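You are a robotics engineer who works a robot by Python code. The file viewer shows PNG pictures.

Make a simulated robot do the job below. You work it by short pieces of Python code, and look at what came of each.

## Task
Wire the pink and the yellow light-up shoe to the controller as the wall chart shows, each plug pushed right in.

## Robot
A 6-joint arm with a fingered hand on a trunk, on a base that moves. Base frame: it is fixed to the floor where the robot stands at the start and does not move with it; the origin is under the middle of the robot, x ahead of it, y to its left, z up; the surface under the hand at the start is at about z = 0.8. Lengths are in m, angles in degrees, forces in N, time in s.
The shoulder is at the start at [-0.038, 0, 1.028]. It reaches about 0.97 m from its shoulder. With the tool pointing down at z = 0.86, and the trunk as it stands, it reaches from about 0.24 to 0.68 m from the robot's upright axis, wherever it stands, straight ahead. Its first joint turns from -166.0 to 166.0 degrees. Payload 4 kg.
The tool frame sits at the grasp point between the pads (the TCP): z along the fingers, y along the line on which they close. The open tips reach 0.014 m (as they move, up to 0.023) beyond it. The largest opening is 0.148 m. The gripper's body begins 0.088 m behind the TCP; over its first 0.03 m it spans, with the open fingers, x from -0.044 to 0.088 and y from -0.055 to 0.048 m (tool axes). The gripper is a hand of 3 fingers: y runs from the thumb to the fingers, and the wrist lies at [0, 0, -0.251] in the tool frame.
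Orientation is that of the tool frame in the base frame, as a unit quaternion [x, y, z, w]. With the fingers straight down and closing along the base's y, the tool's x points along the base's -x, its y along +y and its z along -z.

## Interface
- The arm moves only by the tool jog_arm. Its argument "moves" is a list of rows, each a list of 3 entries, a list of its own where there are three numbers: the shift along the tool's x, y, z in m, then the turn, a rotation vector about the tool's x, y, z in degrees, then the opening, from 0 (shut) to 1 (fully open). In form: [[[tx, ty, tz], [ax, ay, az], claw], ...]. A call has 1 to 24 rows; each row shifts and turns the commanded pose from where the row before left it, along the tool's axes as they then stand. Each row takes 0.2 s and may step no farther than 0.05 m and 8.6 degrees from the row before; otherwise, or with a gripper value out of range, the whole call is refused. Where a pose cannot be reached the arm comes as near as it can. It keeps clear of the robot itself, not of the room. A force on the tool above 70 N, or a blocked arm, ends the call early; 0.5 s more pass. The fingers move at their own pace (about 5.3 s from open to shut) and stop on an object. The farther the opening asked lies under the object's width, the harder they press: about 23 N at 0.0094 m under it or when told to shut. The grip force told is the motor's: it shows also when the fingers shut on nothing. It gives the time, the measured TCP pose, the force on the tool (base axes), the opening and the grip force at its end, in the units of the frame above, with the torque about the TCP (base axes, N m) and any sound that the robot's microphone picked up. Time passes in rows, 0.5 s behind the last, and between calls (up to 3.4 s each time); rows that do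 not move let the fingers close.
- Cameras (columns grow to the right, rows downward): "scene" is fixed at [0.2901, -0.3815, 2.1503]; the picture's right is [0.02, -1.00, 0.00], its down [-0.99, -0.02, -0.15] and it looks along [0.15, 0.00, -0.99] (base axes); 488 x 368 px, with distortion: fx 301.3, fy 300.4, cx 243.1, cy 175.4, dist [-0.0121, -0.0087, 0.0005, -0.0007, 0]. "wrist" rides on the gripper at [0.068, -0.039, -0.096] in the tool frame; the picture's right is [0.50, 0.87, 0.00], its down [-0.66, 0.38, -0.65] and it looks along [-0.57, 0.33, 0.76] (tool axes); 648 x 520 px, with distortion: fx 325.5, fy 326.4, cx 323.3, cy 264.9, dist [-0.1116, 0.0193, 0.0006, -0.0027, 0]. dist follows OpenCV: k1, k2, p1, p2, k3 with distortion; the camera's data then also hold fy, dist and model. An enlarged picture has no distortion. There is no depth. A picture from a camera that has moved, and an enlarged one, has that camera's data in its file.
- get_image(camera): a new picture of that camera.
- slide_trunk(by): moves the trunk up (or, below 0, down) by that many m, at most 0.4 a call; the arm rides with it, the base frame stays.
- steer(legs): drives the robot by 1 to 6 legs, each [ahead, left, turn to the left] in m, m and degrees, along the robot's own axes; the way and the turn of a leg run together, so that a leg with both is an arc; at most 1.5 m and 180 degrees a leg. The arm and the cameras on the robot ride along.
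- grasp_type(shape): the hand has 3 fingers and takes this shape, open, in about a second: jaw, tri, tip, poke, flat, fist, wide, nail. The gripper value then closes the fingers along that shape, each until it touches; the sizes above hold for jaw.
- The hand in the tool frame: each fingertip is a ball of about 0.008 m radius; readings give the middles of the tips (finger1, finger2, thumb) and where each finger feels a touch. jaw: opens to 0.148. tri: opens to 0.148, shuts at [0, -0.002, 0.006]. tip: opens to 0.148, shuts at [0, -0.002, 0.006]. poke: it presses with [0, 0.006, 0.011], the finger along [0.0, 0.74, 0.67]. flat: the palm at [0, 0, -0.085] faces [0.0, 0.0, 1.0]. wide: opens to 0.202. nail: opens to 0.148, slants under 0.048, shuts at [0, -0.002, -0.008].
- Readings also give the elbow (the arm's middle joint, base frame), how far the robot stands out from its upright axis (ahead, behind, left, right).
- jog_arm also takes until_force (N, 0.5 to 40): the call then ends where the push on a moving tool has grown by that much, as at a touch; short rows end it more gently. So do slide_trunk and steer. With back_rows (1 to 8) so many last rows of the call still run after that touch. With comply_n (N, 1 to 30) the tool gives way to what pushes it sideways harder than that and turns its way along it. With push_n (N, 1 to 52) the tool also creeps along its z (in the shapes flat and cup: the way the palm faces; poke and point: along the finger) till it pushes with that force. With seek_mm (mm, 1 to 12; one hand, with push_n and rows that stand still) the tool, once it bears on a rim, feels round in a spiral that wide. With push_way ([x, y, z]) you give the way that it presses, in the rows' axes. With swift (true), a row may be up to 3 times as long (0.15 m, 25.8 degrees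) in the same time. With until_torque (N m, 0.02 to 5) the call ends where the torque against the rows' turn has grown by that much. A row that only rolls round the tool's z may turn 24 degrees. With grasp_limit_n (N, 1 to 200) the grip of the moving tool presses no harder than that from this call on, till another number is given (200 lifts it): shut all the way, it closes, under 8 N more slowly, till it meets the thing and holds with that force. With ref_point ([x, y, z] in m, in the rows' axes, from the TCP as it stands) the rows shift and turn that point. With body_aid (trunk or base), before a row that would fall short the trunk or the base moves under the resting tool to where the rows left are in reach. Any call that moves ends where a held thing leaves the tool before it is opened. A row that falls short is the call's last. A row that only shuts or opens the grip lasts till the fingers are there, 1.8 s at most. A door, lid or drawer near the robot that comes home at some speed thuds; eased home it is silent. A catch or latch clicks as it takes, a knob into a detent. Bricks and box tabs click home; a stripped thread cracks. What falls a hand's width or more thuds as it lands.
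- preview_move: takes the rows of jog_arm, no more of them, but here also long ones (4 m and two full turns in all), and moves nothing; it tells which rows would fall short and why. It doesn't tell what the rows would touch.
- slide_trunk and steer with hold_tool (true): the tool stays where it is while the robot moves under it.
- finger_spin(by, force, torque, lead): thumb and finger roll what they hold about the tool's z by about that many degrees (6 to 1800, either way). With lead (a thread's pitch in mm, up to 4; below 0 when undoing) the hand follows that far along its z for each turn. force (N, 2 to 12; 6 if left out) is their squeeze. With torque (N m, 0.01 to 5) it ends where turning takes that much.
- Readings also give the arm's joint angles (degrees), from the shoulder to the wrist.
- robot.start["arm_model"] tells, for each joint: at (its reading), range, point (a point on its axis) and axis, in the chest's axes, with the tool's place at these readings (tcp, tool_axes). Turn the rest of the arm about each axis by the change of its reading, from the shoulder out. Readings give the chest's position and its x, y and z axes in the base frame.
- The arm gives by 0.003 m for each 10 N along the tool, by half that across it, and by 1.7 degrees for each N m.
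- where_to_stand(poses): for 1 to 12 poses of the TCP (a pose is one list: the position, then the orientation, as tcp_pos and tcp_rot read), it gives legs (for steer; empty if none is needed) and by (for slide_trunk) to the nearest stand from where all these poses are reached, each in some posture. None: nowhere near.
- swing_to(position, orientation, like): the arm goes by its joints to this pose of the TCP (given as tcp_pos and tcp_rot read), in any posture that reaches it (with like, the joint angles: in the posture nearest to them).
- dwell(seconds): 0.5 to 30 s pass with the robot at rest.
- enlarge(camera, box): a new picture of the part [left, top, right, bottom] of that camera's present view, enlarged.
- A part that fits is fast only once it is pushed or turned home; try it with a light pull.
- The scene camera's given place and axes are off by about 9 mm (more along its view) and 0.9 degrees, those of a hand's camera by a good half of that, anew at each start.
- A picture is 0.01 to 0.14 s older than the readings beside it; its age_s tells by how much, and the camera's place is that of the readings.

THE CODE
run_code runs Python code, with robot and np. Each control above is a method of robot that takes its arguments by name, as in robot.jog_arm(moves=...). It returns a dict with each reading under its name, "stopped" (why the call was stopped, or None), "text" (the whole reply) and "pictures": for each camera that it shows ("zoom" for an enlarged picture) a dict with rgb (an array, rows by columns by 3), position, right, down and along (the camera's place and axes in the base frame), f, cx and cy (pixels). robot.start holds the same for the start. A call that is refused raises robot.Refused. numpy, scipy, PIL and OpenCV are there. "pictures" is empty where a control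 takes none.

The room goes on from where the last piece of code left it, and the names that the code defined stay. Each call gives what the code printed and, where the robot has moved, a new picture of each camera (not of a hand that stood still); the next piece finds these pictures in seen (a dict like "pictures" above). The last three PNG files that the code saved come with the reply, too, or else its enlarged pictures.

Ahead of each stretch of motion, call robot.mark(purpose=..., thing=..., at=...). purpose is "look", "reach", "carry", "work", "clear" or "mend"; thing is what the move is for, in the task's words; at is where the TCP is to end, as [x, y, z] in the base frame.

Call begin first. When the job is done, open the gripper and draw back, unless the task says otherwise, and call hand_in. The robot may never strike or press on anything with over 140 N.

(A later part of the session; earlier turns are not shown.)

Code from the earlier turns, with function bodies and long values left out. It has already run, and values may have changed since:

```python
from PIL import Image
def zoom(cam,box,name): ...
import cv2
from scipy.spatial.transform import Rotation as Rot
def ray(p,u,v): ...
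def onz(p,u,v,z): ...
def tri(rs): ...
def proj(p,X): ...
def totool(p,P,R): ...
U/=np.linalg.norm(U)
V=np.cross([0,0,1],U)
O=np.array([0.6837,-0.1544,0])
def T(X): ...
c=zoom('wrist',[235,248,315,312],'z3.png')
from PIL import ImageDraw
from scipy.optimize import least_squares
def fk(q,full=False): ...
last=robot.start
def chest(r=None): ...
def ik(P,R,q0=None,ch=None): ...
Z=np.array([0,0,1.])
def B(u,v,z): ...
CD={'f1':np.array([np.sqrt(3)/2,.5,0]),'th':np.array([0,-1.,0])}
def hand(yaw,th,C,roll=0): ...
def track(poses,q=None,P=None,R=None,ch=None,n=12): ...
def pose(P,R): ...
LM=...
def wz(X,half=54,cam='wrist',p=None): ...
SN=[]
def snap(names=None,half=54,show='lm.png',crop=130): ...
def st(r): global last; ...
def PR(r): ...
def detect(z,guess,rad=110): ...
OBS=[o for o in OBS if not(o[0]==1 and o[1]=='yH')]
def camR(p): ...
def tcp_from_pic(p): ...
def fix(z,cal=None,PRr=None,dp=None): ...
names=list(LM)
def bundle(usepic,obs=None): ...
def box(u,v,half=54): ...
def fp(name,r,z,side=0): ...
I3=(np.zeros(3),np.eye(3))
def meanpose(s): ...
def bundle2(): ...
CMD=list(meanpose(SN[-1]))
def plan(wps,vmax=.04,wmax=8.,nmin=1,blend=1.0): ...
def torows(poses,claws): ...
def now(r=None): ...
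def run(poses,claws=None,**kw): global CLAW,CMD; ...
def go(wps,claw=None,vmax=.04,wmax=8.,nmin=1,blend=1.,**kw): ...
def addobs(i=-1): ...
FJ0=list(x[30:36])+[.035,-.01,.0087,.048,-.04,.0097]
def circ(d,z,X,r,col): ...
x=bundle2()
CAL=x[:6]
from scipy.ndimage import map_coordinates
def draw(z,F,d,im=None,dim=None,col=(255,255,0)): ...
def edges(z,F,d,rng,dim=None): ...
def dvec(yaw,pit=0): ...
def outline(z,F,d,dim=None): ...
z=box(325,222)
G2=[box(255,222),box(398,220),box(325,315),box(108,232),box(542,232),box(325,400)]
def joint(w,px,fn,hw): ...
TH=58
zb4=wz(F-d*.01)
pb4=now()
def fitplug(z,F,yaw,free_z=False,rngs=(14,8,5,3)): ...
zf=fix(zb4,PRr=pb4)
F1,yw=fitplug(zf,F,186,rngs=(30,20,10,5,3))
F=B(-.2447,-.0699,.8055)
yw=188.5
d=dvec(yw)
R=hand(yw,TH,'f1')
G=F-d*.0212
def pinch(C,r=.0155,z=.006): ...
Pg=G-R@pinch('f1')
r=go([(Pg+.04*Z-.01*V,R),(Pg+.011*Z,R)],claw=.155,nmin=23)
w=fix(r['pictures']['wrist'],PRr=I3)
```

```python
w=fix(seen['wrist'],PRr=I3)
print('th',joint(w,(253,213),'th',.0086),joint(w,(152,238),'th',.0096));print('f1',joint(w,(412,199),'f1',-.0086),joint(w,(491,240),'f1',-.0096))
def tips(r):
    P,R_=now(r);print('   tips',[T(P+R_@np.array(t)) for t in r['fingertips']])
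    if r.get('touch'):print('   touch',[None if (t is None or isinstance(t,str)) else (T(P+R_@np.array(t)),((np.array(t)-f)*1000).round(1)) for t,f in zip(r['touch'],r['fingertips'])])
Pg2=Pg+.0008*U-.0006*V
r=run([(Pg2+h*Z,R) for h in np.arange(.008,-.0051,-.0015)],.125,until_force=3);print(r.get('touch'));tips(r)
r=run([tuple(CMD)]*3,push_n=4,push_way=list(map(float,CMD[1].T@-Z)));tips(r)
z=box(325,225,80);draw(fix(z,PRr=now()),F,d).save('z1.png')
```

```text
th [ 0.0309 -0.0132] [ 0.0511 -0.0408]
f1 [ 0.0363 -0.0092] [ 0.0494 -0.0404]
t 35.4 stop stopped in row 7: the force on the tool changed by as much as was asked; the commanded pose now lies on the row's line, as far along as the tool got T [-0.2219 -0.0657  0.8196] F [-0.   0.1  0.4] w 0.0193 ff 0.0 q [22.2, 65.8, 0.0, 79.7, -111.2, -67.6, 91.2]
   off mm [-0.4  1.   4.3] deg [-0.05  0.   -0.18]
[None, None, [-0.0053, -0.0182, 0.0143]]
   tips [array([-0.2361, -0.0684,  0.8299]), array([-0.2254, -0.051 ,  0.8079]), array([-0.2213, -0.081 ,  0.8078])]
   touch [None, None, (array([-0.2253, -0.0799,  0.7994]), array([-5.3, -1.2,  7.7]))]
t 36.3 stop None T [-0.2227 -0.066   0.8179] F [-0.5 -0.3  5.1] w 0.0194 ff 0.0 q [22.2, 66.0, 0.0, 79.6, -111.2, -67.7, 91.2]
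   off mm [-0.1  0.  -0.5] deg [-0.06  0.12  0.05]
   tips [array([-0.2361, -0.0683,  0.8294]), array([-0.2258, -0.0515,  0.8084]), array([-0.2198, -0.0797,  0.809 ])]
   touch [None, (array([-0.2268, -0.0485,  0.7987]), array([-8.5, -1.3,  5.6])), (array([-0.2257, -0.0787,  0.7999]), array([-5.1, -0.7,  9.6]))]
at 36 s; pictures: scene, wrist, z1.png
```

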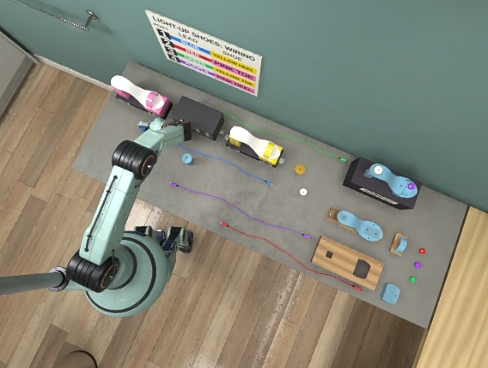

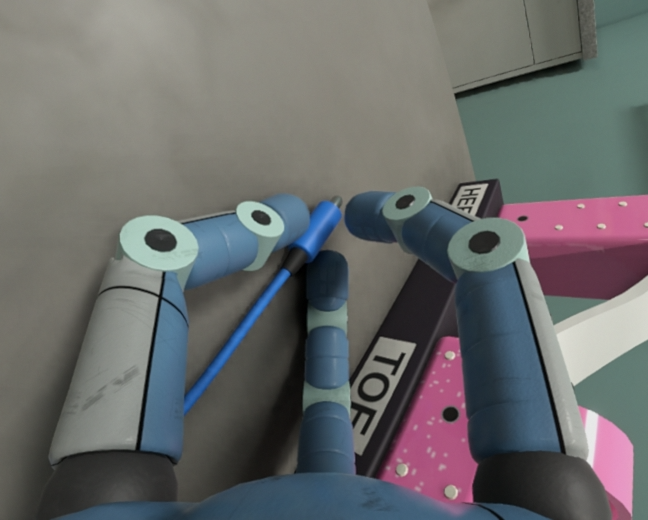

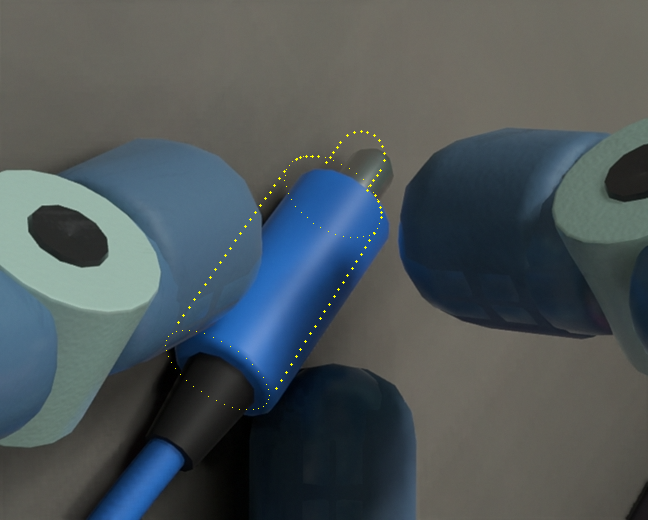

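```python
r=run([tuple(CMD)]*4,0.0,push_n=4,push_way=list(map(float,CMD[1].T@-Z)),grasp_limit_n=5);tips(r);print(r['text'])
z=box(325,225,80);draw(fix(z,PRr=now()),F,d).save('z1.png')
```

```text
t 38.1 stop None T [-0.2224 -0.0672  0.8164] F [ 0.8 -0.5  2.8] w 0.0085 ff 5.1 q [22.2, 66.2, 0.0, 79.4, -111.2, -67.6, 91.2]
   off mm [ 0.2 -0.  -1.6] deg [-0.02 -0.11 -0.03]
   tips [array([-0.2273, -0.0677,  0.8175]), array([-0.2254, -0.0542,  0.8088]), array([-0.2218, -0.0771,  0.8086])]
   touch [(array([-0.2274, -0.0671,  0.8109]), array([-5.2, -2.2,  3.5])), (array([-0.2248, -0.0597,  0.8082]), array([ 2.4, -5. ,  0.5])), (array([-0.224 , -0.0725,  0.806 ]), array([-3.7,  3.5,  2.6]))]
clock: 38.1
tcp_pos: [0.7093, 0.0765, 0.8164]
tcp_rot: [0.531, 0.695, 0.447, -0.188]
force: [-0.8, -0.5, 2.8]
mean force: [-0.33, 0.61, 2.72]
wrist_torque: [-0.01, -0.01, -0.02]
grip_width: 0.0085
finger_force: 5.1
shape: tip
fingertips: [[0.0036, 0.0012, 0.0038], [-0.0111, 0.0079, 0.0051], [0.0002, -0.0124, 0.0051]]
touch: [[-0.0016, -0.001, 0.0073], [-0.0087, 0.0029, 0.0056], [-0.0035, -0.0089, 0.0077]]
joint angles: [22.2, 66.2, 0.0, 79.4, -111.2, -67.6, 91.2]
elbow: [0.4754, -0.0426, 1.231]
joints allow a turn about the tool's z of: [80.0, -260.0]
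trunk travel left (down, up): [-0.298, 0.019]
robot x, y, heading: [0.148, 0.0891, -0.0]
stands out: [0.605, 0.26, 0.355, 0.277]
chest position: [0.1024, 0.0891, 1.1544]
chest axes: [[0.9948, 0.0014, -0.1019], [-0.0014, 1.0, 0.0], [0.1019, 0.0002, 0.9948]]
at 38 s; pictures: scene, wrist, z1.png
```

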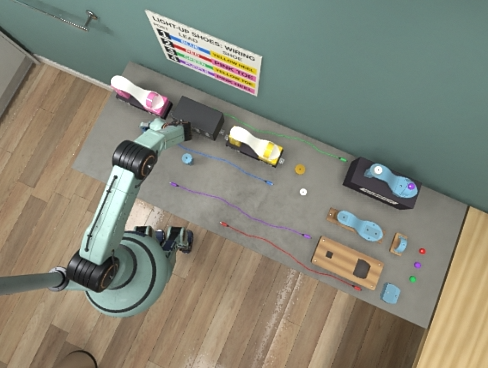

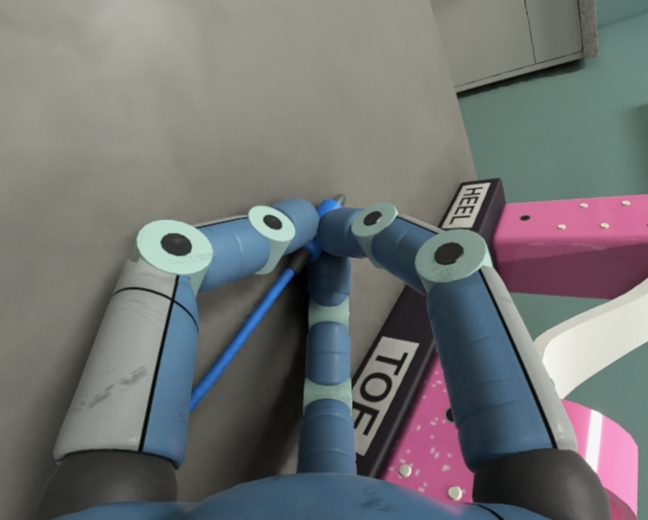

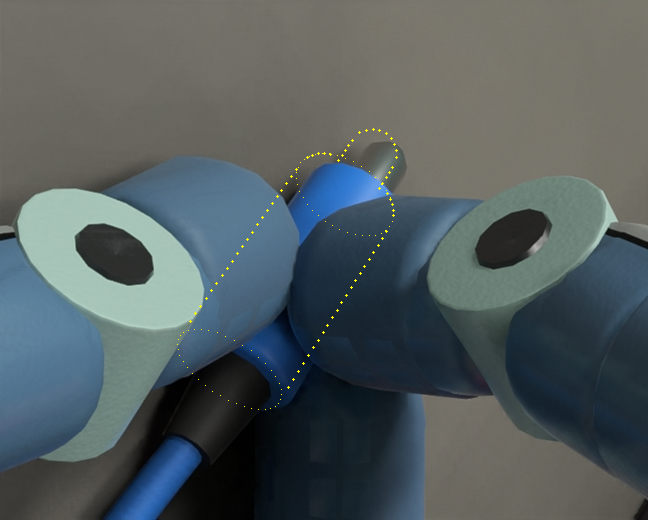

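```python
r=run([tuple(CMD)]*3,0.03,push_n=4,push_way=list(map(float,CMD[1].T@-Z)),grasp_limit_n=8);tips(r);print(r['fingertips'])
z=box(325,225,80);draw(fix(z,PRr=now()),F,d).save('z1.png')
```

```text
t 39.1 stop None T [-0.2222 -0.0673  0.8163] F [-0.4 -0.7  3.7] w 0.0083 ff 7.9 q [22.2, 66.2, 0.0, 79.5, -111.2, -67.6, 91.0]
   off mm [ 0.1 -0.1 -0.1] deg [ 0.11  0.09 -0.04]
   tips [array([-0.2272, -0.0678,  0.8174]), array([-0.2256, -0.0552,  0.8093]), array([-0.2217, -0.0772,  0.8085])]
   touch [(array([-0.2299, -0.0673,  0.8113]), array([-3.8, -1.1,  5.4])), (array([-0.2256, -0.0604,  0.808 ]), array([ 2. , -4.8,  1.3])), (array([-0.223 , -0.0714,  0.8063]), array([-4.4,  4.3,  1.5]))]
[[0.0036, 0.0012, 0.0038], [-0.0101, 0.0075, 0.0052], [0.0002, -0.0124, 0.0051]]
at 39 s; pictures: scene, wrist, z1.png
```

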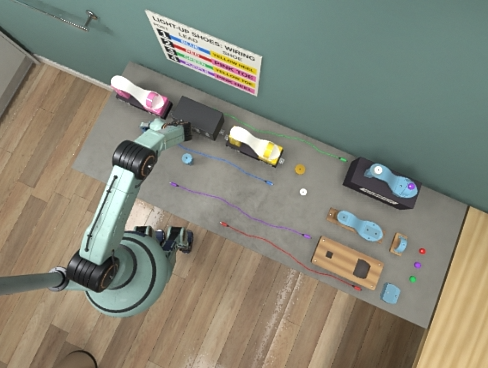

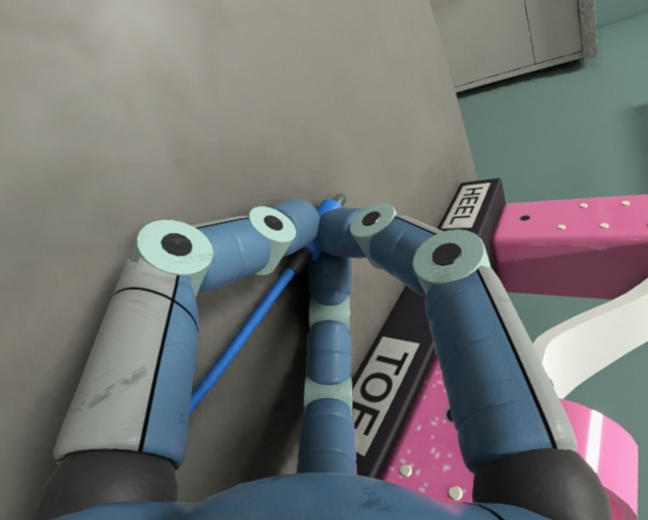

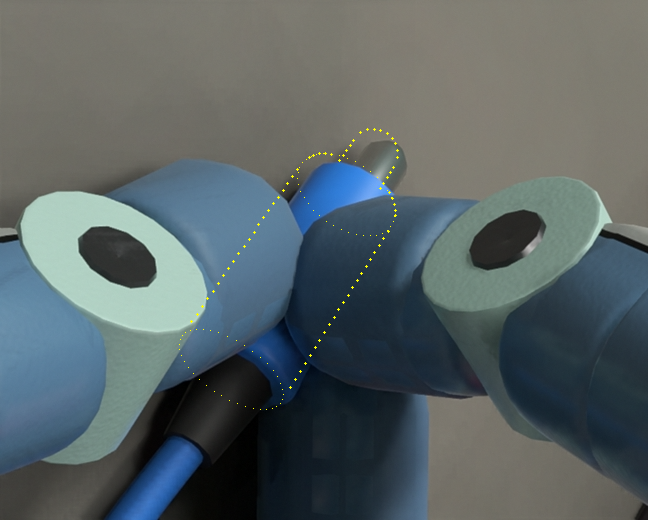

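```python
P0_,R0_=CMD
r=run([(P0_+.0005*Z,R0_)]*2,0.105);tips(r)
r=run([(P0_,R0_)]*4,0.03,push_n=4,push_way=list(map(float,CMD[1].T@-Z)),grasp_limit_n=7);tips(r);print(r['fingertips'])
z=box(325,225,80);draw(fix(z,PRr=now()),F,d).save('z1.png')
```

```text
t 40.4 stop None T [-0.2225 -0.0669  0.8163] F [-0.9  0.7  4.7] w 0.0162 ff 0.1 q [22.2, 66.2, 0.0, 79.4, -111.1, -67.6, 91.1]
   off mm [-0.3  0.5 -0.4] deg [-0.03 -0.02 -0.03]
   tips [array([-0.2303, -0.0671,  0.8213]), array([-0.2254, -0.0513,  0.8085]), array([-0.2196, -0.0774,  0.8087])]
   touch [None, (array([-0.2118, -0.0352,  0.7987]), array([-21.4,   3.8,  -8.3])), (array([-0.227 , -0.0753,  0.7996]), array([-5.1,  0.7, 10.8]))]
t 42.0 stop None T [-0.2222 -0.0673  0.816 ] F [-0.6 -1.2  2.6] w 0.0118 ff 7.2 q [22.2, 66.2, 0.0, 79.4, -111.2, -67.6, 91.2]
   off mm [ 0.   0.  -0.3] deg [-0.08 -0.05 -0.  ]
   tips [array([-0.2272, -0.0675,  0.8184]), array([-0.2263, -0.0553,  0.8098]), array([-0.2221, -0.0763,  0.808 ])]
   touch [(array([-0.23  , -0.0676,  0.8113]), array([-4.1, -2. ,  6.1])), (array([-0.2251, -0.06  ,  0.8078]), array([ 0.7, -5.2,  0.6])), (array([-0.2218, -0.0727,  0.8054]), array([-4. ,  1.8,  0.7]))]
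[[0.0044, 0.002, 0.0031], [-0.0091, 0.0081, 0.0054], [-0.0003, -0.0116, 0.0054]]
at 42 s; pictures: scene, wrist, z1.png
```

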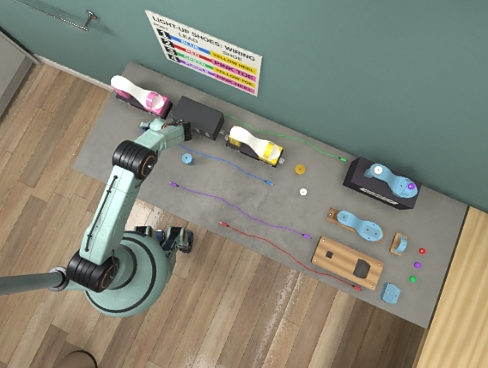

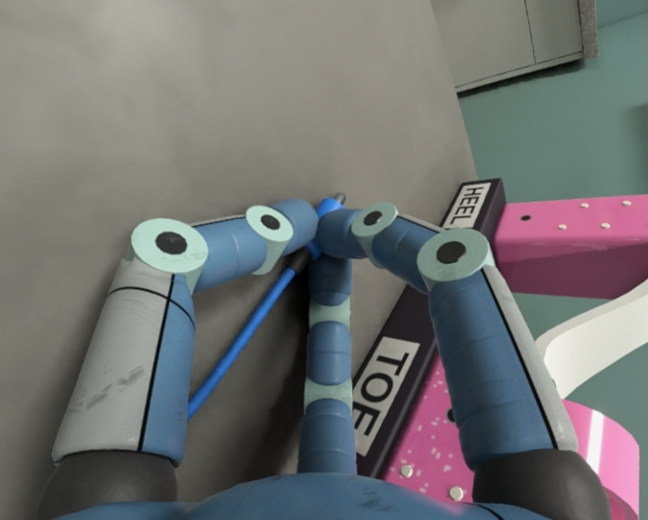

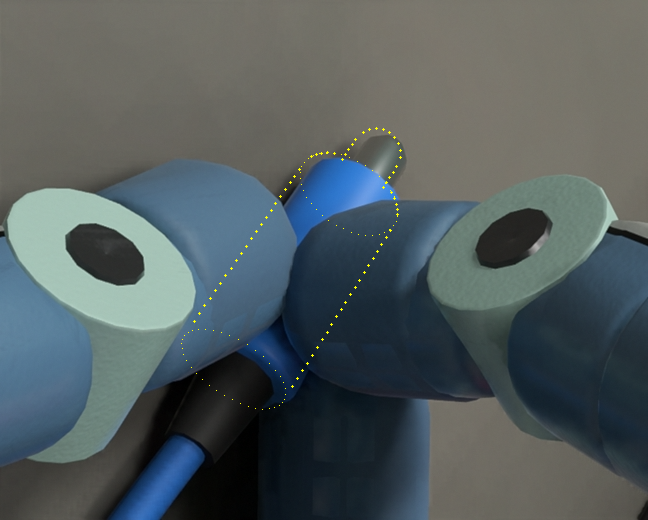

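```python
Pg_,Rg_=now();HF=Rg_.T@(F-Pg_);HD=Rg_.T@d
r=go([(CMD[0]+.02*Z,CMD[1])],vmax=.007,grasp_limit_n=5);tips(r);print(r['fingertips'])
z=box(325,225,80);draw(fix(z,PRr=I3),HF,HD).save('z1.png')
```

```text
t 43.5 stop None T [-0.2223 -0.0649  0.8345] F [ 0.2  0.5 -0.1] w 0.0099 ff 2.9 q [22.3, 63.7, 0.0, 81.1, -111.6, -67.9, 92.0]
   off mm [-0.7  1.4 -1.3] deg [ 0.01 -0.04  0.03]
   tips [array([-0.2294, -0.0669,  0.8369]), array([-0.226 , -0.0531,  0.8255]), array([-0.2226, -0.0767,  0.8263])]
   touch [None, (array([-0.2253, -0.0586,  0.8255]), array([ 2.8, -4.8,  0.1])), (array([-0.2231, -0.0707,  0.8249]), array([-4.2,  4.5,  0.5]))]
[[0.0052, 0.0019, 0.0045], [-0.0122, 0.0071, 0.006], [0.0003, -0.0132, 0.0056]]
at 43 s; pictures: scene, wrist, z1.png
```

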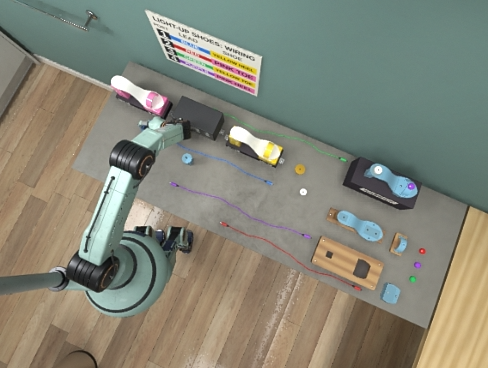

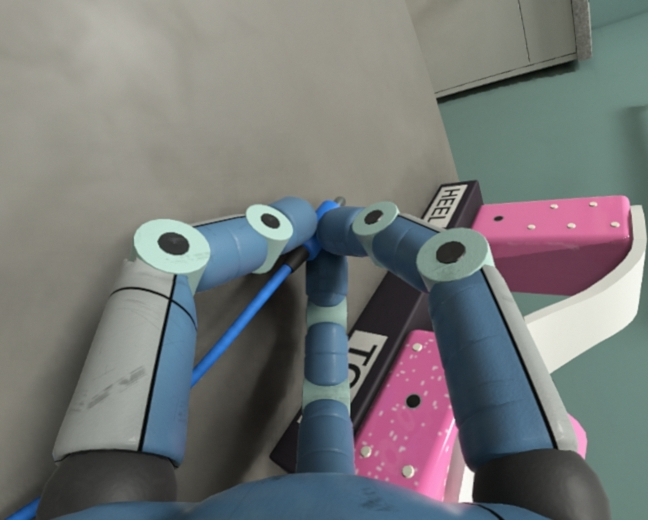

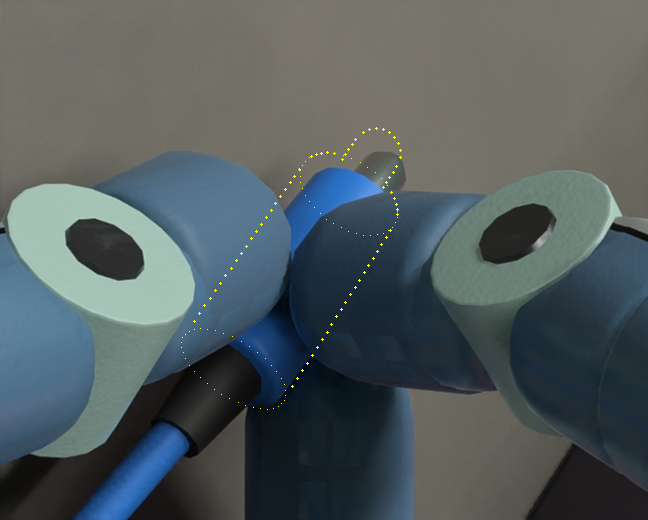

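```python
D2=np.array([.006,.026,.00275,.0097,.0043,.003,.036,.0256]) # rb,lb,rp,lp,cone r0,r1,cone end,rear rim
def outline(z,F,d,dim=None):
    rb,lb,rp,lp,c0,c1,lc,lr=D2 if dim is None else dim
    w=z['position']-F;wp=w-(w@d)*d;L=np.linalg.norm(wp);e1=wp/L;e2=np.cross(d,e1);P=[];N=[];K=[]
    for sg in(1,-1):
        n=e1*rb/L+sg*e2*np.sqrt(1-(rb/L)**2)
        for s in np.linspace(-.024,-.001,22):P.append(F+d*s+n*rb);N.append(n);K.append('side')
        n=e1*rp/L+sg*e2*np.sqrt(1-(rp/L)**2)
        for s in np.linspace(.005,lp-rp,4):P.append(F+d*s+n*rp);N.append(n);K.append('pin')
        k=(c0-c1)/(lc-lb);ca=np.clip((c0+k*(w@d+lb))/L,-.9,.9);n=e1*ca+sg*e2*np.sqrt(1-ca*ca)
        for t in np.linspace(.1,.9,10):P.append(F-d*(lb+(lc-lb)*t)+n*(c0+(c1-c0)*t));N.append(n);K.append('cone')
    sg=-np.sign(w@d)
    for t in np.radians(np.linspace(-75,75,21)):P.append(F+rb*(sg*e1*np.cos(t)+e2*np.sin(t)));N.append(sg*e1*np.cos(t)*.3+d*np.cos(t)+e2*np.sin(t)*.5);K.append('front')
    for t in np.radians(np.linspace(-50,50,9)):P.append(F-d*lc+.0021*(sg*e1*np.cos(t)+e2*np.sin(t)));N.append(d);K.append('end')
    c=F+d*(lp-rp);v=c-z['position'];v/=np.linalg.norm(v);a_=d-(d@v)*v;a_/=np.linalg.norm(a_)
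    for t in np.radians(np.linspace(-65,65,9)):
        n=a_*np.cos(t)+e2*np.sin(t);P.append(c+rp*n);N.append(n);K.append('tip')
    return np.array(P),np.array(N),np.array(K)
def draw(z,F,d,im=None,dim=None,col=(255,255,0),ok=None):
    im=im or Image.fromarray(z['rgb']);dr=ImageDraw.Draw(im)
    for i,p in enumerate(proj(z,outline(z,F,d,dim)[0])):
        if ok is None or ok[i]:dr.ellipse([p[0]-1,p[1]-1,p[0]+1,p[1]+1],fill=col)
        else:dr.point(tuple(p),fill=(255,0,0))
    return im
Fq,dq=B(-.245,-.0697,.8051),dvec(188.543);Fq,ywq=fitplug(zf,Fq,188.54,True,(4,3));dq=dvec(ywq);dm=D2.copy()
for rng in(8,5,3,3):
    e,n,ok,K=edges(zf,Fq,dq,rng,dm)
    def f(y):
        m=dm.copy();m[4:7]=y;return ((proj(zf,outline(zf,Fq,dq,m)[0])-e)*n).sum(1)[ok&((K=='cone')|(K=='end'))]
    s=least_squares(f,dm[4:7],x_scale=1e-3,loss='cauchy');dm[4:7]=s.x
print(dm*1000,np.median(abs(s.fun)));D2=dm
e,n,ok,K=edges(zf,Fq,dq,3);print(((proj(zf,outline(zf,Fq,dq)[0])-e)*n).sum(1)[(K=='pin')|(K=='tip')].round(1))
def occl(z,pts,r):
    """True where the near fingers hide a point (tool frame)"""
    out=np.zeros(len(pts),bool);o=z['position']
    for i,fn,ph in((0,'f1',50),(2,'th',30)):
        t=np.array(r['fingertips'][i]);a_=fp(fn,np.sin(np.radians(ph)),-np.cos(np.radians(ph)))
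        for s in np.linspace(.002,.022,8):
            c=t+a_*s;v=pts-o;v/=np.linalg.norm(v,axis=1)[:,None];out|=np.linalg.norm(np.cross(c-o,v),axis=1)<.0098
    return out
def inhand(HF,HD,z=None,show='z1.png',pts=None):
    z=fix(z or box(318,232,56),PRr=I3);a1=np.cross(HD,Z);a1/=np.linalg.norm(a1);a2=np.cross(HD,a1)
    def get(y):
        dd=HD+a1*y[3]+a2*y[4];dd/=np.linalg.norm(dd);return HF-HD*.02+y[:3]+dd*.02,dd
    best=None;rs=np.random.RandomState(0)
    for tr in range(14):
        y=np.zeros(5) if tr==0 else rs.randn(5)*[.0007,.0007,.0007,.09,.09]
        for rng in(20,12,7,4,3):
            e,n,ok,K=edges(z,*get(y),rng);vis=~occl(z,outline(z,*get(y))[0],last)&(K!='pin')&(K!='tip');ok&=vis
            s=least_squares(lambda y:np.r_[((proj(z,outline(z,*get(y))[0])-e)*n).sum(1)[ok],y[:3]/.002*(rng/3)**2],y,x_scale=[1e-3]*3+[.05]*2,loss='soft_l1' if rng>5 else 'cauchy',f_scale=rng/5,max_nfev=12);y=s.x
        res=s.fun[:-3];sc=np.exp(-res**2/.5).sum()
        if best is None or sc>best[0]:best=(sc,y,ok,np.median(abs(res)),vis.sum())
    sc,y,ok,m,nv=best;F_,d_=get(y);print('in hand: score',round(sc,1),'of',nv,'med',round(m,2),'shift mm',(y[:3]*1000).round(1),'turn',np.degrees(y[3:]).round(1),'F',F_,'d',d_)
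    if show:draw(z,F_,d_,ok=ok).resize((972,780)).save(show)
    return F_,d_
import time;t0=time.time()
HF1,HD1=inhand(HF,HD);print(time.time()-t0)
P,R_=now();dd=R_@HD1;print('yaw',np.degrees(np.arctan2(dd@V,dd@U)),'pitch',np.degrees(np.arcsin(dd[2])),T(P+R_@HF1))
print('tips behind front',[((HF1-np.array(t))@HD1).round(4) for t in last['fingertips']])
```

```text
plug [ -0.2451  -0.0696   0.805  188.435 ] 0.03 65
[ 6.     26.      2.75    9.7     4.0902  2.8623 36.4352 25.6   ] 0.22096902323455547
[ 0.   0.  -0.2  0.3  1.   1.7  1.3  0.5  1.   1.8  0.2  0.   0.   0.   0.   1.   0.3]
in hand: score 32.0 of 40 med 0.16 shift mm [-1.1  0.3  1.2] turn [-5.6 -0.6] F [0.0007 0.0033 0.0262] d [0.4015 0.3404 0.8503]
4.094839334487915
yaw -177.06298225737166 pitch -0.6237725525725846 [-0.2464 -0.0659  0.8227]
tips behind front [np.float64(0.0171), np.float64(0.0211), np.float64(0.0233)]
at 43 s; pictures: z1.png
```

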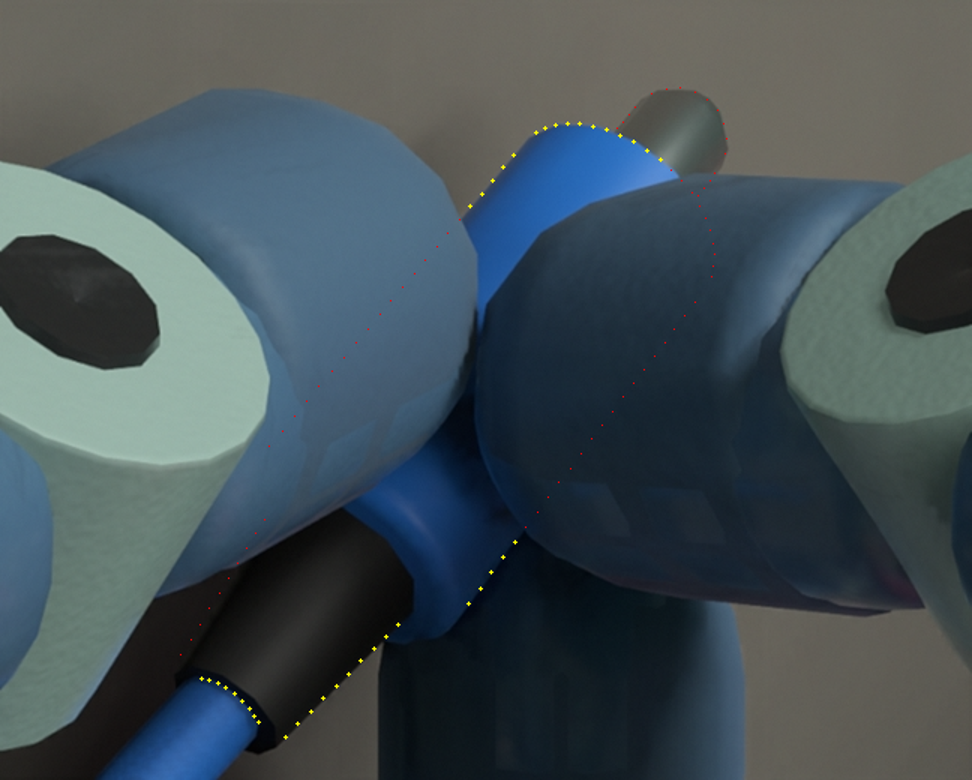

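```python
def handspheres(r_tip=.015):
    S=[]
    for fn in('f1','f2','th'):
        J=[(r_tip,.005),(r_tip+.016,-.010),(.05+(r_tip-.02)*.3,-.041),(.04,-.094)]
        for a_,b_ in zip(J[:-1],J[1:]):
            for t in(0,.33,.66):S.append([*fp(fn,a_[0]+(b_[0]-a_[0])*t,a_[1]+(b_[1]-a_[1])*t),.0085 if a_ is J[0] else .011])
    for zz in(-.094,-.115,-.136,-.16,-.185):
        for t in np.radians(np.arange(0,360,20)):S.append([.042*np.cos(t),.042*np.sin(t),zz,.007])
    S+=[[0,0,-.251,.072],[0,0,-.21,.052],[.072,-.042,-.105,.024],[.055,-.032,-.14,.02]]
    return np.array(S)
BOX=dict(ctrl=((-.1,.0105,.8),(.098,.118,.901)),pbase=((-.41,0,.8),(-.145,.1,.836)),ptoe=((-.26,.0097,.8),(-.155,.09,.92)),pheel=((-.40,.018,.8),(-.29,.08,.965)),
 ybase=((.15,.002,.8),(.41,.1,.836)),ytoe=((.30,.0116,.8),(.405,.09,.92)),yheel=((.16,.02,.8),(.27,.08,.95)),wall=((-2,.215,0),(2,.3,3)),heel=((.016,-.153,.8),(.06,-.109,.878)),screw=((.035,-.134,.8),(.041,-.128,.901)),sample=((.704,.06,.8),(1.02,.2,.95)),table=((-.444,-.37,.7),(1.26,.2,.8)))
hb=T((onz(fix(c,PRr=meanpose(SN[0])),258,135,.8)+onz(fix(c,PRr=meanpose(SN[0])),434,132,.8))/2);print('heel',hb,tri([ray(fix(c,PRr=meanpose(SN[0])),283,505),(B(*hb),Z)])[0][2])
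BOX['heel']=((hb[0]-.022,hb[1]-.022,.8),(hb[0]+.022,hb[1]+.022,.878));BOX['screw']=((hb[0]-.003,hb[1]-.003,.8),(hb[0]+.003,hb[1]+.003,.901))
UVZ=np.stack([U,V,Z],1)
def clear(poses,r_tip=.015,lim=.04):
    S=handspheres(r_tip);out={}
    for i,(P,R) in enumerate(poses):
        X=(P+S[:,:3]@R.T-O)@UVZ
        for n,(lo,hi) in BOX.items():
            dd=np.linalg.norm(np.maximum(0,np.maximum(np.array(lo)-X,X-np.array(hi))),axis=1)-S[:,3]
            if n not in out or dd.min()<out[n][0]:out[n]=(round(float(dd.min()),4),i,int(dd.argmin()))
    print('clear',{k:v for k,v in out.items() if v[0]<lim},len(poses));return out
def align(R,HD,d):
    a_=R@HD;c_=np.cross(a_,d);return Rot.from_rotvec(c_/max(np.linalg.norm(c_),1e-12)*np.arctan2(np.linalg.norm(c_),a_@d)).as_matrix()@R
IN=dvec(90.2)
def at(Fw,R):return (Fw-R@HF,R)
HF,HD=HF1,HD1
Ri=align(hand(90,TH,'f1'),HD,IN)
ps=plan([at(B(-.235,-.06,.862),hand(180,TH,'f1')),at(B(-.09,-.03,.865),hand(105,TH,'f1')),at(LM['p1']-IN*.018,Ri)],vmax=.025,wmax=7)
cl=clear(ps)
if min(v[0] for v in cl.values())>.005:
    robot.mark(purpose='carry',thing='blue plug to port 1',at=list(map(float,at(LM['p1'],Ri)[0])))
    r=run(ps);tips(r);HF,HD=inhand(HF,HD);snap();addobs()
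```

```text
heel [ 0.0348 -0.1225  0.8   ] 0.9009142902167855
clear {'ctrl': (0.0149, 0, 70), 'pbase': (0.008, 0, 15), 'ptoe': (0.0169, 0, 15), 'heel': (0.0288, 16, 16), 'screw': (0.0354, 5, 117), 'table': (0.0215, 0, 12)} 17
t 47.4 stop None T [-0.0716 -0.0315  0.8653] F [ 0.2 -0.5 -0.8] w 0.0095 ff 2.9 q [16.2, 48.2, 0.0, 126.4, 0.1, -59.2, 61.9]
   off mm [-1.   0.7 -1.8] deg [0.29 0.09 0.41]
   tips [array([-0.0717, -0.0242,  0.8668]), array([-0.0598, -0.0273,  0.8572]), array([-0.0823, -0.0304,  0.8572])]
   touch [None, (array([-0.0673, -0.0273,  0.8557]), array([ 2.9, -6.9,  1.4])), (array([-0.0773, -0.0297,  0.8558]), array([-3.5,  3.8,  0.9]))]
in hand: score 33.8 of 42 med 0.25 shift mm [0.2 0.5 0.2] turn [ 3.4 -2.5] F [0.001  0.0024 0.0269] d [0.4102 0.2697 0.8712]
6 p1 [-1.8  2.3] [4.7 6.5]
6 p3 [-3.5 -1.6] [3.2 6.5]
6 p4 [-2.7 -1.9] [2.8 6.7]
at 47 s; pictures: scene, wrist, z1.png, lm.png
```

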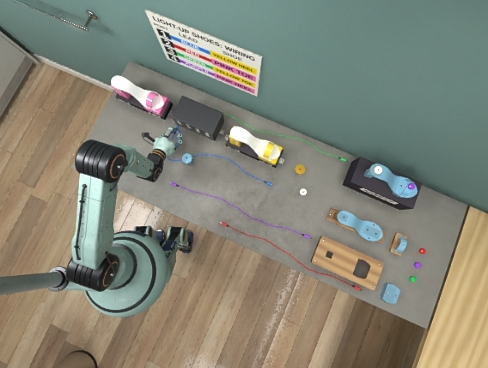

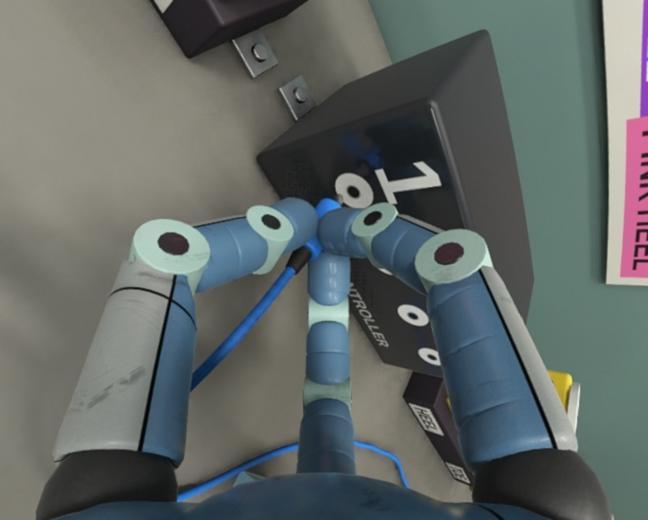

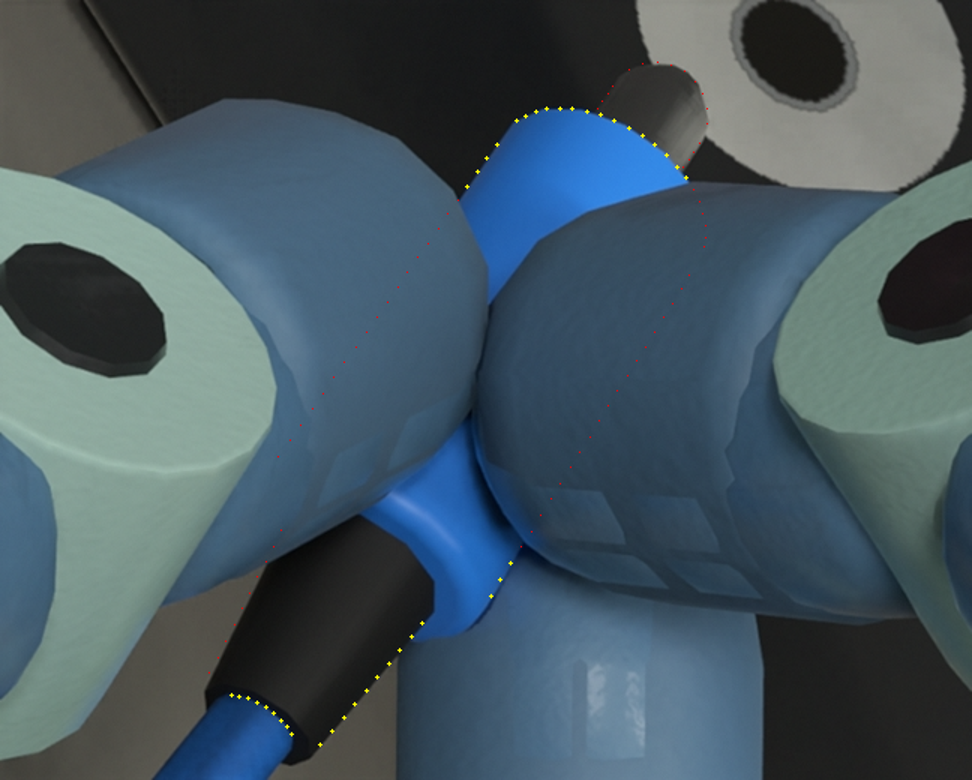

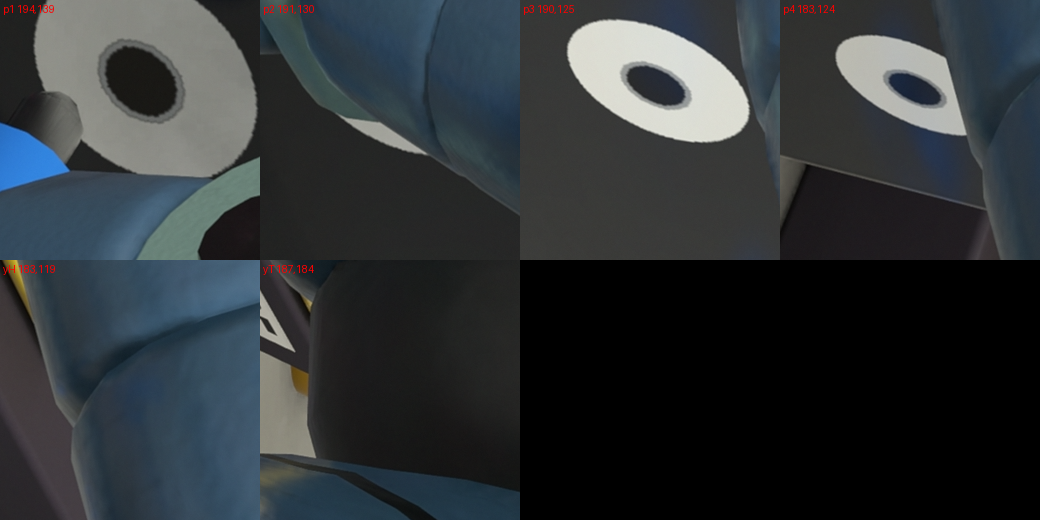

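```python
import io,contextlib
def refit(quiet=True):
    global x,CAL,FJ0
    with contextlib.redirect_stdout(io.StringIO()) as o_:x=bundle2()
    t=o_.getvalue();print([l for l in t.split('\n') if l.startswith('cal')][0] if quiet else t)
    CAL=x[:6];FJ0=list(x[30:42])
    for k,n in enumerate(names):LM[n]=x[6+3*k:][:3].copy()
    ids=sorted({o[0] for o in OBS});P,R=meanpose(SN[-1])
    if ids[-1]==len(SN)-1:D=x[-6:];P=P+D[:3];R=Rot.from_rotvec(D[3:]).as_matrix()@R
    return P,R
def rel(PRb,target):
    """target is given in the fitted world; returns it in the command's frame"""
    P,R=PRb;return (CMD[0]+CMD[1]@(R.T@(target[0]-P)),CMD[1]@R.T@target[1])
def report(PRb,n):
    P,R=PRb;dd=R@HD;print('pin tip - socket mm',((P+R@(HF+HD*.0097)-LM[n])@UVZ*1000).round(1),'yaw',np.degrees(np.arctan2(dd@V,dd@U)).round(1),'pitch',np.degrees(np.arcsin(dd[2])).round(1))
PB=refit(False);report(PB,'p1')
Ri=align(PB[1],HD,IN)
r=go([rel(PB,at(LM['p1']-IN*.0125,Ri))],vmax=.005,wmax=3)
HF,HD=inhand(HF,HD,box(330,222,62));snap(show=None);addobs();PB=refit();report(PB,'p1')
```

```text
px rms 0.18 finger [ 6.  2.  3. -4. -8.  0. -7.  0.  0.  1. -3.  2. -1. -1. -0. -0. -1. -1.  3.  0.  2.  0.  6.  8. -4. -7.  6. -6.] 
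cal [-1.5358  0.514  -2.4543] [-0.3309 -0.2518  0.0084] sd [0.5434 0.3907 0.8049] [0.0681 0.0666 0.0673]
p1 [-0.0704  0.0103  0.855 ] [0.6 0.4 0.7]
p2 [-0.0244  0.0105  0.855 ] [0.6 0.4 0.7]
p3 [0.0216 0.0107 0.855 ] [0.6 0.4 0.7]
p4 [0.0676 0.0109 0.855 ] [0.6 0.4 0.7]
yH [0.1925 0.0248 0.8554] [1.7 0.7 1.5]
yT [0.3522 0.0117 0.8553] [1.1 1.  1.4]
pT [-0.2076  0.0096  0.8553] [0.9 0.5 0.9]
pH [-0.3677  0.0229  0.8556] [1.4 0.9 1.1]
[ 0.0789 -0.0154  0.0086  0.0667 -0.0477  0.0095  0.0403 -0.0084  0.0088  0.0523 -0.0416  0.0098]

pin tip - socket mm [-3.  -7.4 -2.1] yaw 94.4 pitch -1.7
t 48.4 stop None T [-0.0709 -0.0263  0.8667] F [0.4 0.2 0.9] w 0.0096 ff 2.7 q [13.9, 48.8, 0.0, 125.7, 6.8, -60.6, 61.6]
   off mm [-1.2  1.4 -1. ] deg [0.1  0.09 0.36]
in hand: score 33.3 of 43 med 0.15 shift mm [-0. -0. -0.] turn [0.6 0.5] F [0.0012 0.0023 0.0267] d [0.4223 0.2648 0.8669]
7 p3 [-3.8 -7.4] [3.1 6.6]
cal [-1.7321  0.6415 -2.2466] [-0.3272 -0.2576  0.0049] sd [0.5053 0.3596 0.7506] [0.0666 0.0642 0.0669]
pin tip - socket mm [ 0.  -2.6  1.1] yaw 90.7 pitch 0.3
at 48 s; pictures: scene, wrist, z1.png
```

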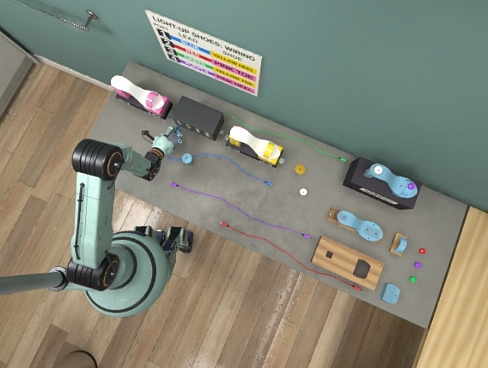

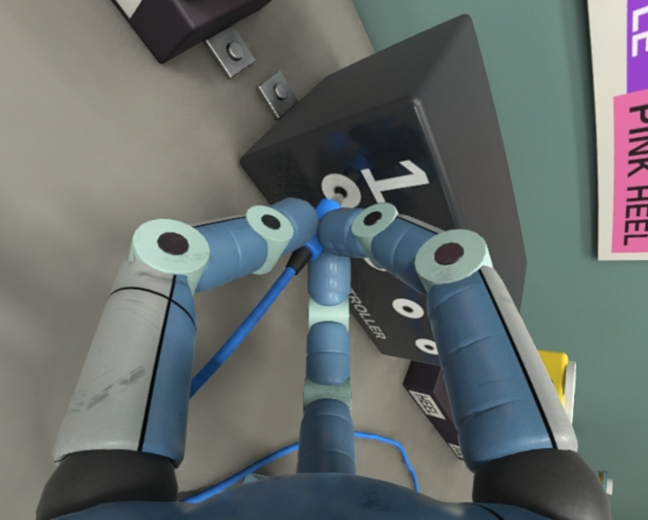

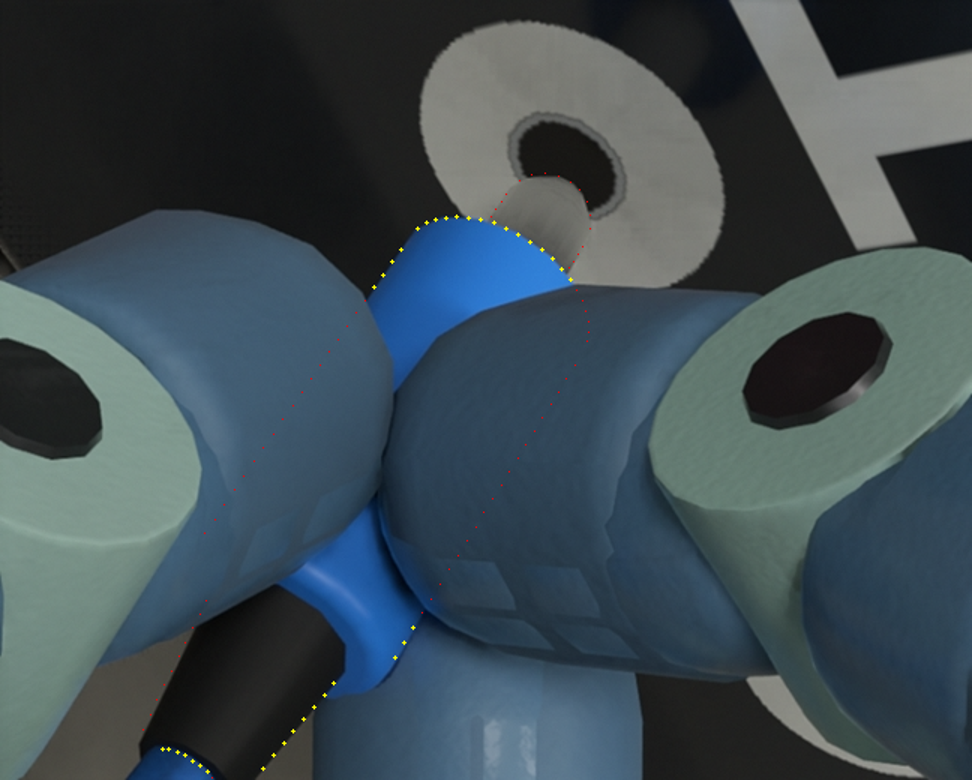

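```python
def ringfit(z,X,nrm,rad,free='X',mask=None,rngs=(14,7,4,3),prior=None):
    e1=np.cross(nrm,[.3,.5,.8]);e1/=np.linalg.norm(e1);e2=np.cross(nrm,e1);t=np.linspace(0,2*np.pi,72,endpoint=False);N=np.outer(np.cos(t),e1)+np.outer(np.sin(t),e2)
    g=cv2.GaussianBlur(z['rgb'].astype(np.float32),(0,0),1.);y=np.r_[X,rad];y0=y.copy()
    for rng in rngs:
        P=y[:3]+y[3]*N;p=proj(z,P);n=proj(z,P+N*1e-4)-p;n/=np.linalg.norm(n,axis=1)[:,None];s=np.arange(-rng,rng+.01,.25);q=p[:,None]+n[:,None]*s[None,:,None]
        v=np.stack([map_coordinates(g[...,c],[q[...,1],q[...,0]],order=1,mode='nearest') for c in range(3)],-1);gr=np.linalg.norm(v[:,6:]-v[:,:-6],axis=2);e=p+n*s[gr.argmax(1)+3][:,None]
        ok=(gr.max(1)>20)&(e[:,0]>2)&(e[:,0]<645)&(e[:,1]>2)&(e[:,1]<517)
        if mask is not None:ok&=~mask(P)
        w=np.array([100,100,100,1e7]) if free=='X' else np.array([3e3,3e3,3e3,0])
        so=least_squares(lambda y:np.r_[((proj(z,y[:3]+(y[3] if free!='X' else rad)*N)-e)*n).sum(1)[ok],(y-y0)*w],y,x_scale=1e-3,loss='soft_l1',f_scale=.7);y=so.x
    return y,np.median(abs(so.fun[:-4])),ok.sum()
for i,n,px in OBS:
    if n in('p1','p2') and i in(1,3,6):
        ids=sorted({o[0] for o in OBS});D=x[42:].reshape(-1,6)[ids.index(i)]
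        y,m,k=ringfit(fix(SN[i]['z'][n],PRr=meanpose(SN[i]),dp=D),LM[n],IN,.0105,'r');print(i,n,round(y[3]*1000,3),round(m,2),k)
def hidden(zt,P):
    o=zt['position'];v=P-o;v/=np.linalg.norm(v,axis=1)[:,None];out=occl(zt,P,last)
    for s,r_ in((-.005,.0075),(0,.0066),(.004,.0034),(.007,.0034)):out|=np.linalg.norm(np.cross(HF+HD*s-o,v),axis=1)<r_
    return out
zt=fix(SN[-1]['z']['p1'],PRr=I3)
for rad in(.0104,.0105,.0106):
    y,m,k=ringfit(zt,PB[1].T@(LM['p1']-PB[0]),PB[1].T@IN,rad,mask=lambda P:hidden(zt,P));print(rad,(PB[1]@(HF+HD*.0097-y[:3])@UVZ*1000).round(1),m,k)
```

```text
1 p1 10.153 0.06 72
1 p2 10.14 0.02 72
3 p1 10.097 0.14 72
3 p2 10.101 0.14 72
6 p1 10.038 0.26 63
0.0104 [-2.2 -6.5  4.4] 0.249197390820099 55
0.0105 [-2.9 -7.6  5.3] 0.24533260929384004 55
0.0106 [-3.5 -8.6  6.3] 0.24512213824551796 55
at 48 s; pictures: none, as the robot has not moved
```

```python
robot.mark(purpose='work',thing='push the blue plug into port 1',at=list(map(float,at(LM['p1'],CMD[1])[0])))
P0_,R0_=rel(PB,at(LM['p1'],PB[1]))
r=run([(P0_-IN*s,R0_) for s in(.011,.009,.007,.005,.0035,.002,.001,0,-.001)],until_force=6);tips(r);print(r['text'])
HFb,HDb=HF,HD
HF,HD=inhand(HF,HD,box(325,228,62));snap(show=None);addobs();PB=refit();report(PB,'p1')
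```

```text
t 50.5 stop stopped in row 9: the held thing left the tool; the commanded pose is now the measured one T [-0.0712 -0.0129  0.865 ] F [ 0.1 -0.8  0.5] w 0.0053 ff 0.1 q [14.1, 49.4, 0.0, 123.4, 6.8, -58.8, 61.3]
   off mm [-0.9  0.6 -0.7] deg [0.15 0.06 0.34]
   tips [array([-0.0705, -0.0056,  0.8701]), array([-0.062 , -0.0101,  0.8586]), array([-0.0805, -0.0108,  0.8587])]
clock: 50.5
tcp_pos: [0.6998, -0.0838, 0.865]
tcp_rot: [0.861, 0.066, 0.454, 0.219]
force: [-0.8, 0.2, 0.5]
wrist_torque: [0.0, -0.01, 0.0]
grip_width: 0.0053
finger_force: 0.1
shape: tip
fingertips: [[0.006, 0.0045, 0.0047], [-0.0089, 0.0055, 0.0062], [0.0004, -0.0105, 0.0061]]
joint angles: [14.1, 49.4, 0.0, 123.4, 6.8, -58.8, 61.3]
elbow: [0.4552, 0.018, 1.3363]
joints allow a turn about the tool's z of: [110.0, -230.0]
trunk travel left (down, up): [-0.298, 0.019]
robot x, y, heading: [0.148, 0.0891, -0.0]
stands out: [0.57, 0.26, 0.355, 0.26]
chest position: [0.1027, 0.0891, 1.1544]
chest axes: [[0.9948, 0.0014, -0.1021], [-0.0014, 1.0, 0.0], [0.1021, 0.0002, 0.9948]]
stopped in row 9: the held thing left the tool; the commanded pose is now the measured one
in hand: score 9.0 of 48 med 0.61 shift mm [ 2.5 -0.2  0. ] turn [5.4 0.1] F [0.0047 0.0004 0.0266] d [0.4721 0.1847 0.862 ]
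8 p2 [11.1  1.6] [3.7 6.8]
8 p3 [10.1  2.5] [2.8 6.6]
cal [-1.7413  0.6693 -2.5056] [-0.3172 -0.2662  0.0043] sd [0.4615 0.3287 0.7126] [0.0652 0.0632 0.0666]
pin tip - socket mm [-4.8 11.   1. ] yaw 96.1 pitch 0.7
at 51 s; pictures: scene, wrist, z1.png
```

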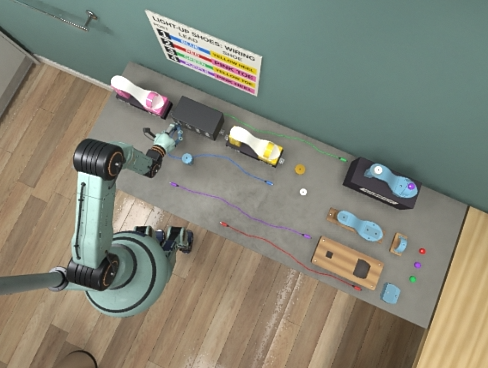

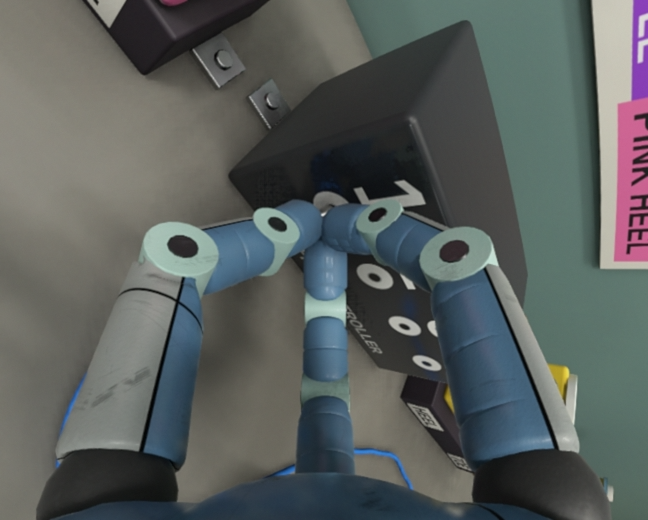

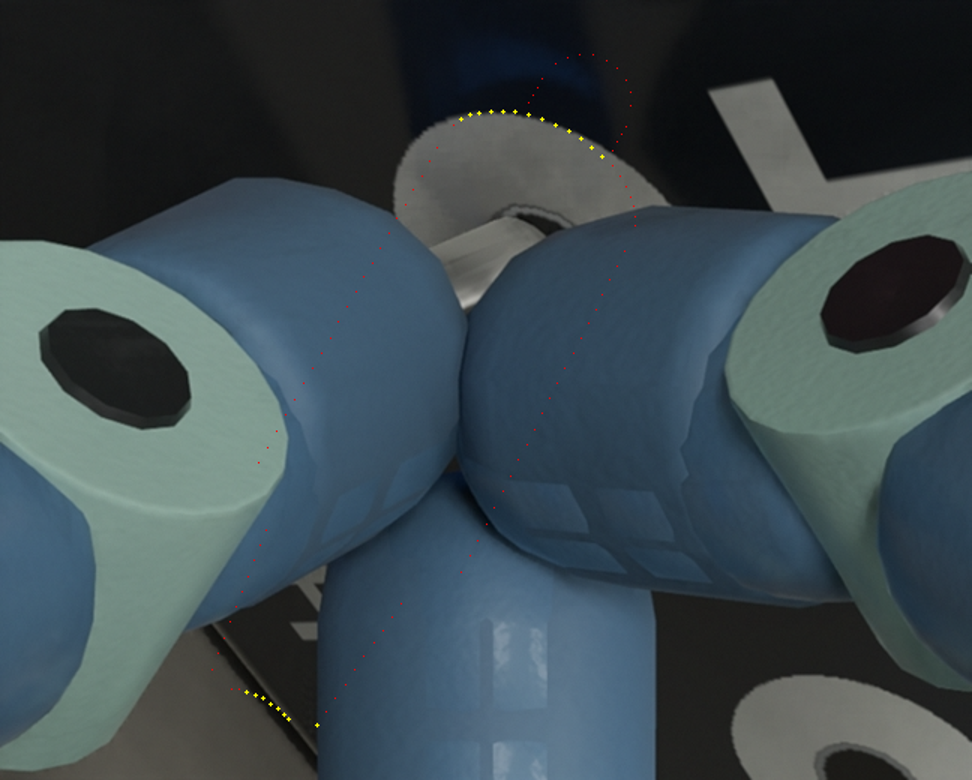

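```python
robot.mark(purpose='mend',thing='blue plug hanging in port 1',at=list(map(float,CMD[0]-IN*.008-Z*.012)))
r=go([(CMD[0]-IN*.007,CMD[1])],claw=.24,nmin=6);tips(r)
snap(show=None);addobs();PB=refit()
zh=box(300,220,70);Image.fromarray(zh['rgb']).resize((972,780)).save('z1.png')
zs=zoom('scene',[150,110,210,165],'z2.png')
```

```text
t 52.4 stop None T [-0.07   -0.0191  0.8657] F [-0.5 -0.8  0.4] w 0.0355 ff 0.2 q [14.0, 49.2, 0.0, 124.6, 6.8, -59.8, 61.5]
   off mm [ 0.4  1.1 -0. ] deg [ 0.03  0.07 -0.02]
   tips [array([-0.0713, -0.0013,  0.8857]), array([-0.0488, -0.0188,  0.852 ]), array([-0.0918, -0.0205,  0.8523])]
9 p2 [ 6.  -0.1] [3.9 6.8]
9 p3 [ 4.7 -0.2] [3.  6.6]
9 p4 [ 2.4 -0.9] [2.5 6.6]
9 yH [-0.2 -3.9] [1.7 6.9]
cal [-1.636   0.5902 -2.7076] [-0.321  -0.2605 -0.0024] sd [0.4357 0.3021 0.6788] [0.0634 0.0596 0.0659]
at 52 s; pictures: scene, wrist, z1.png, z2.png
```

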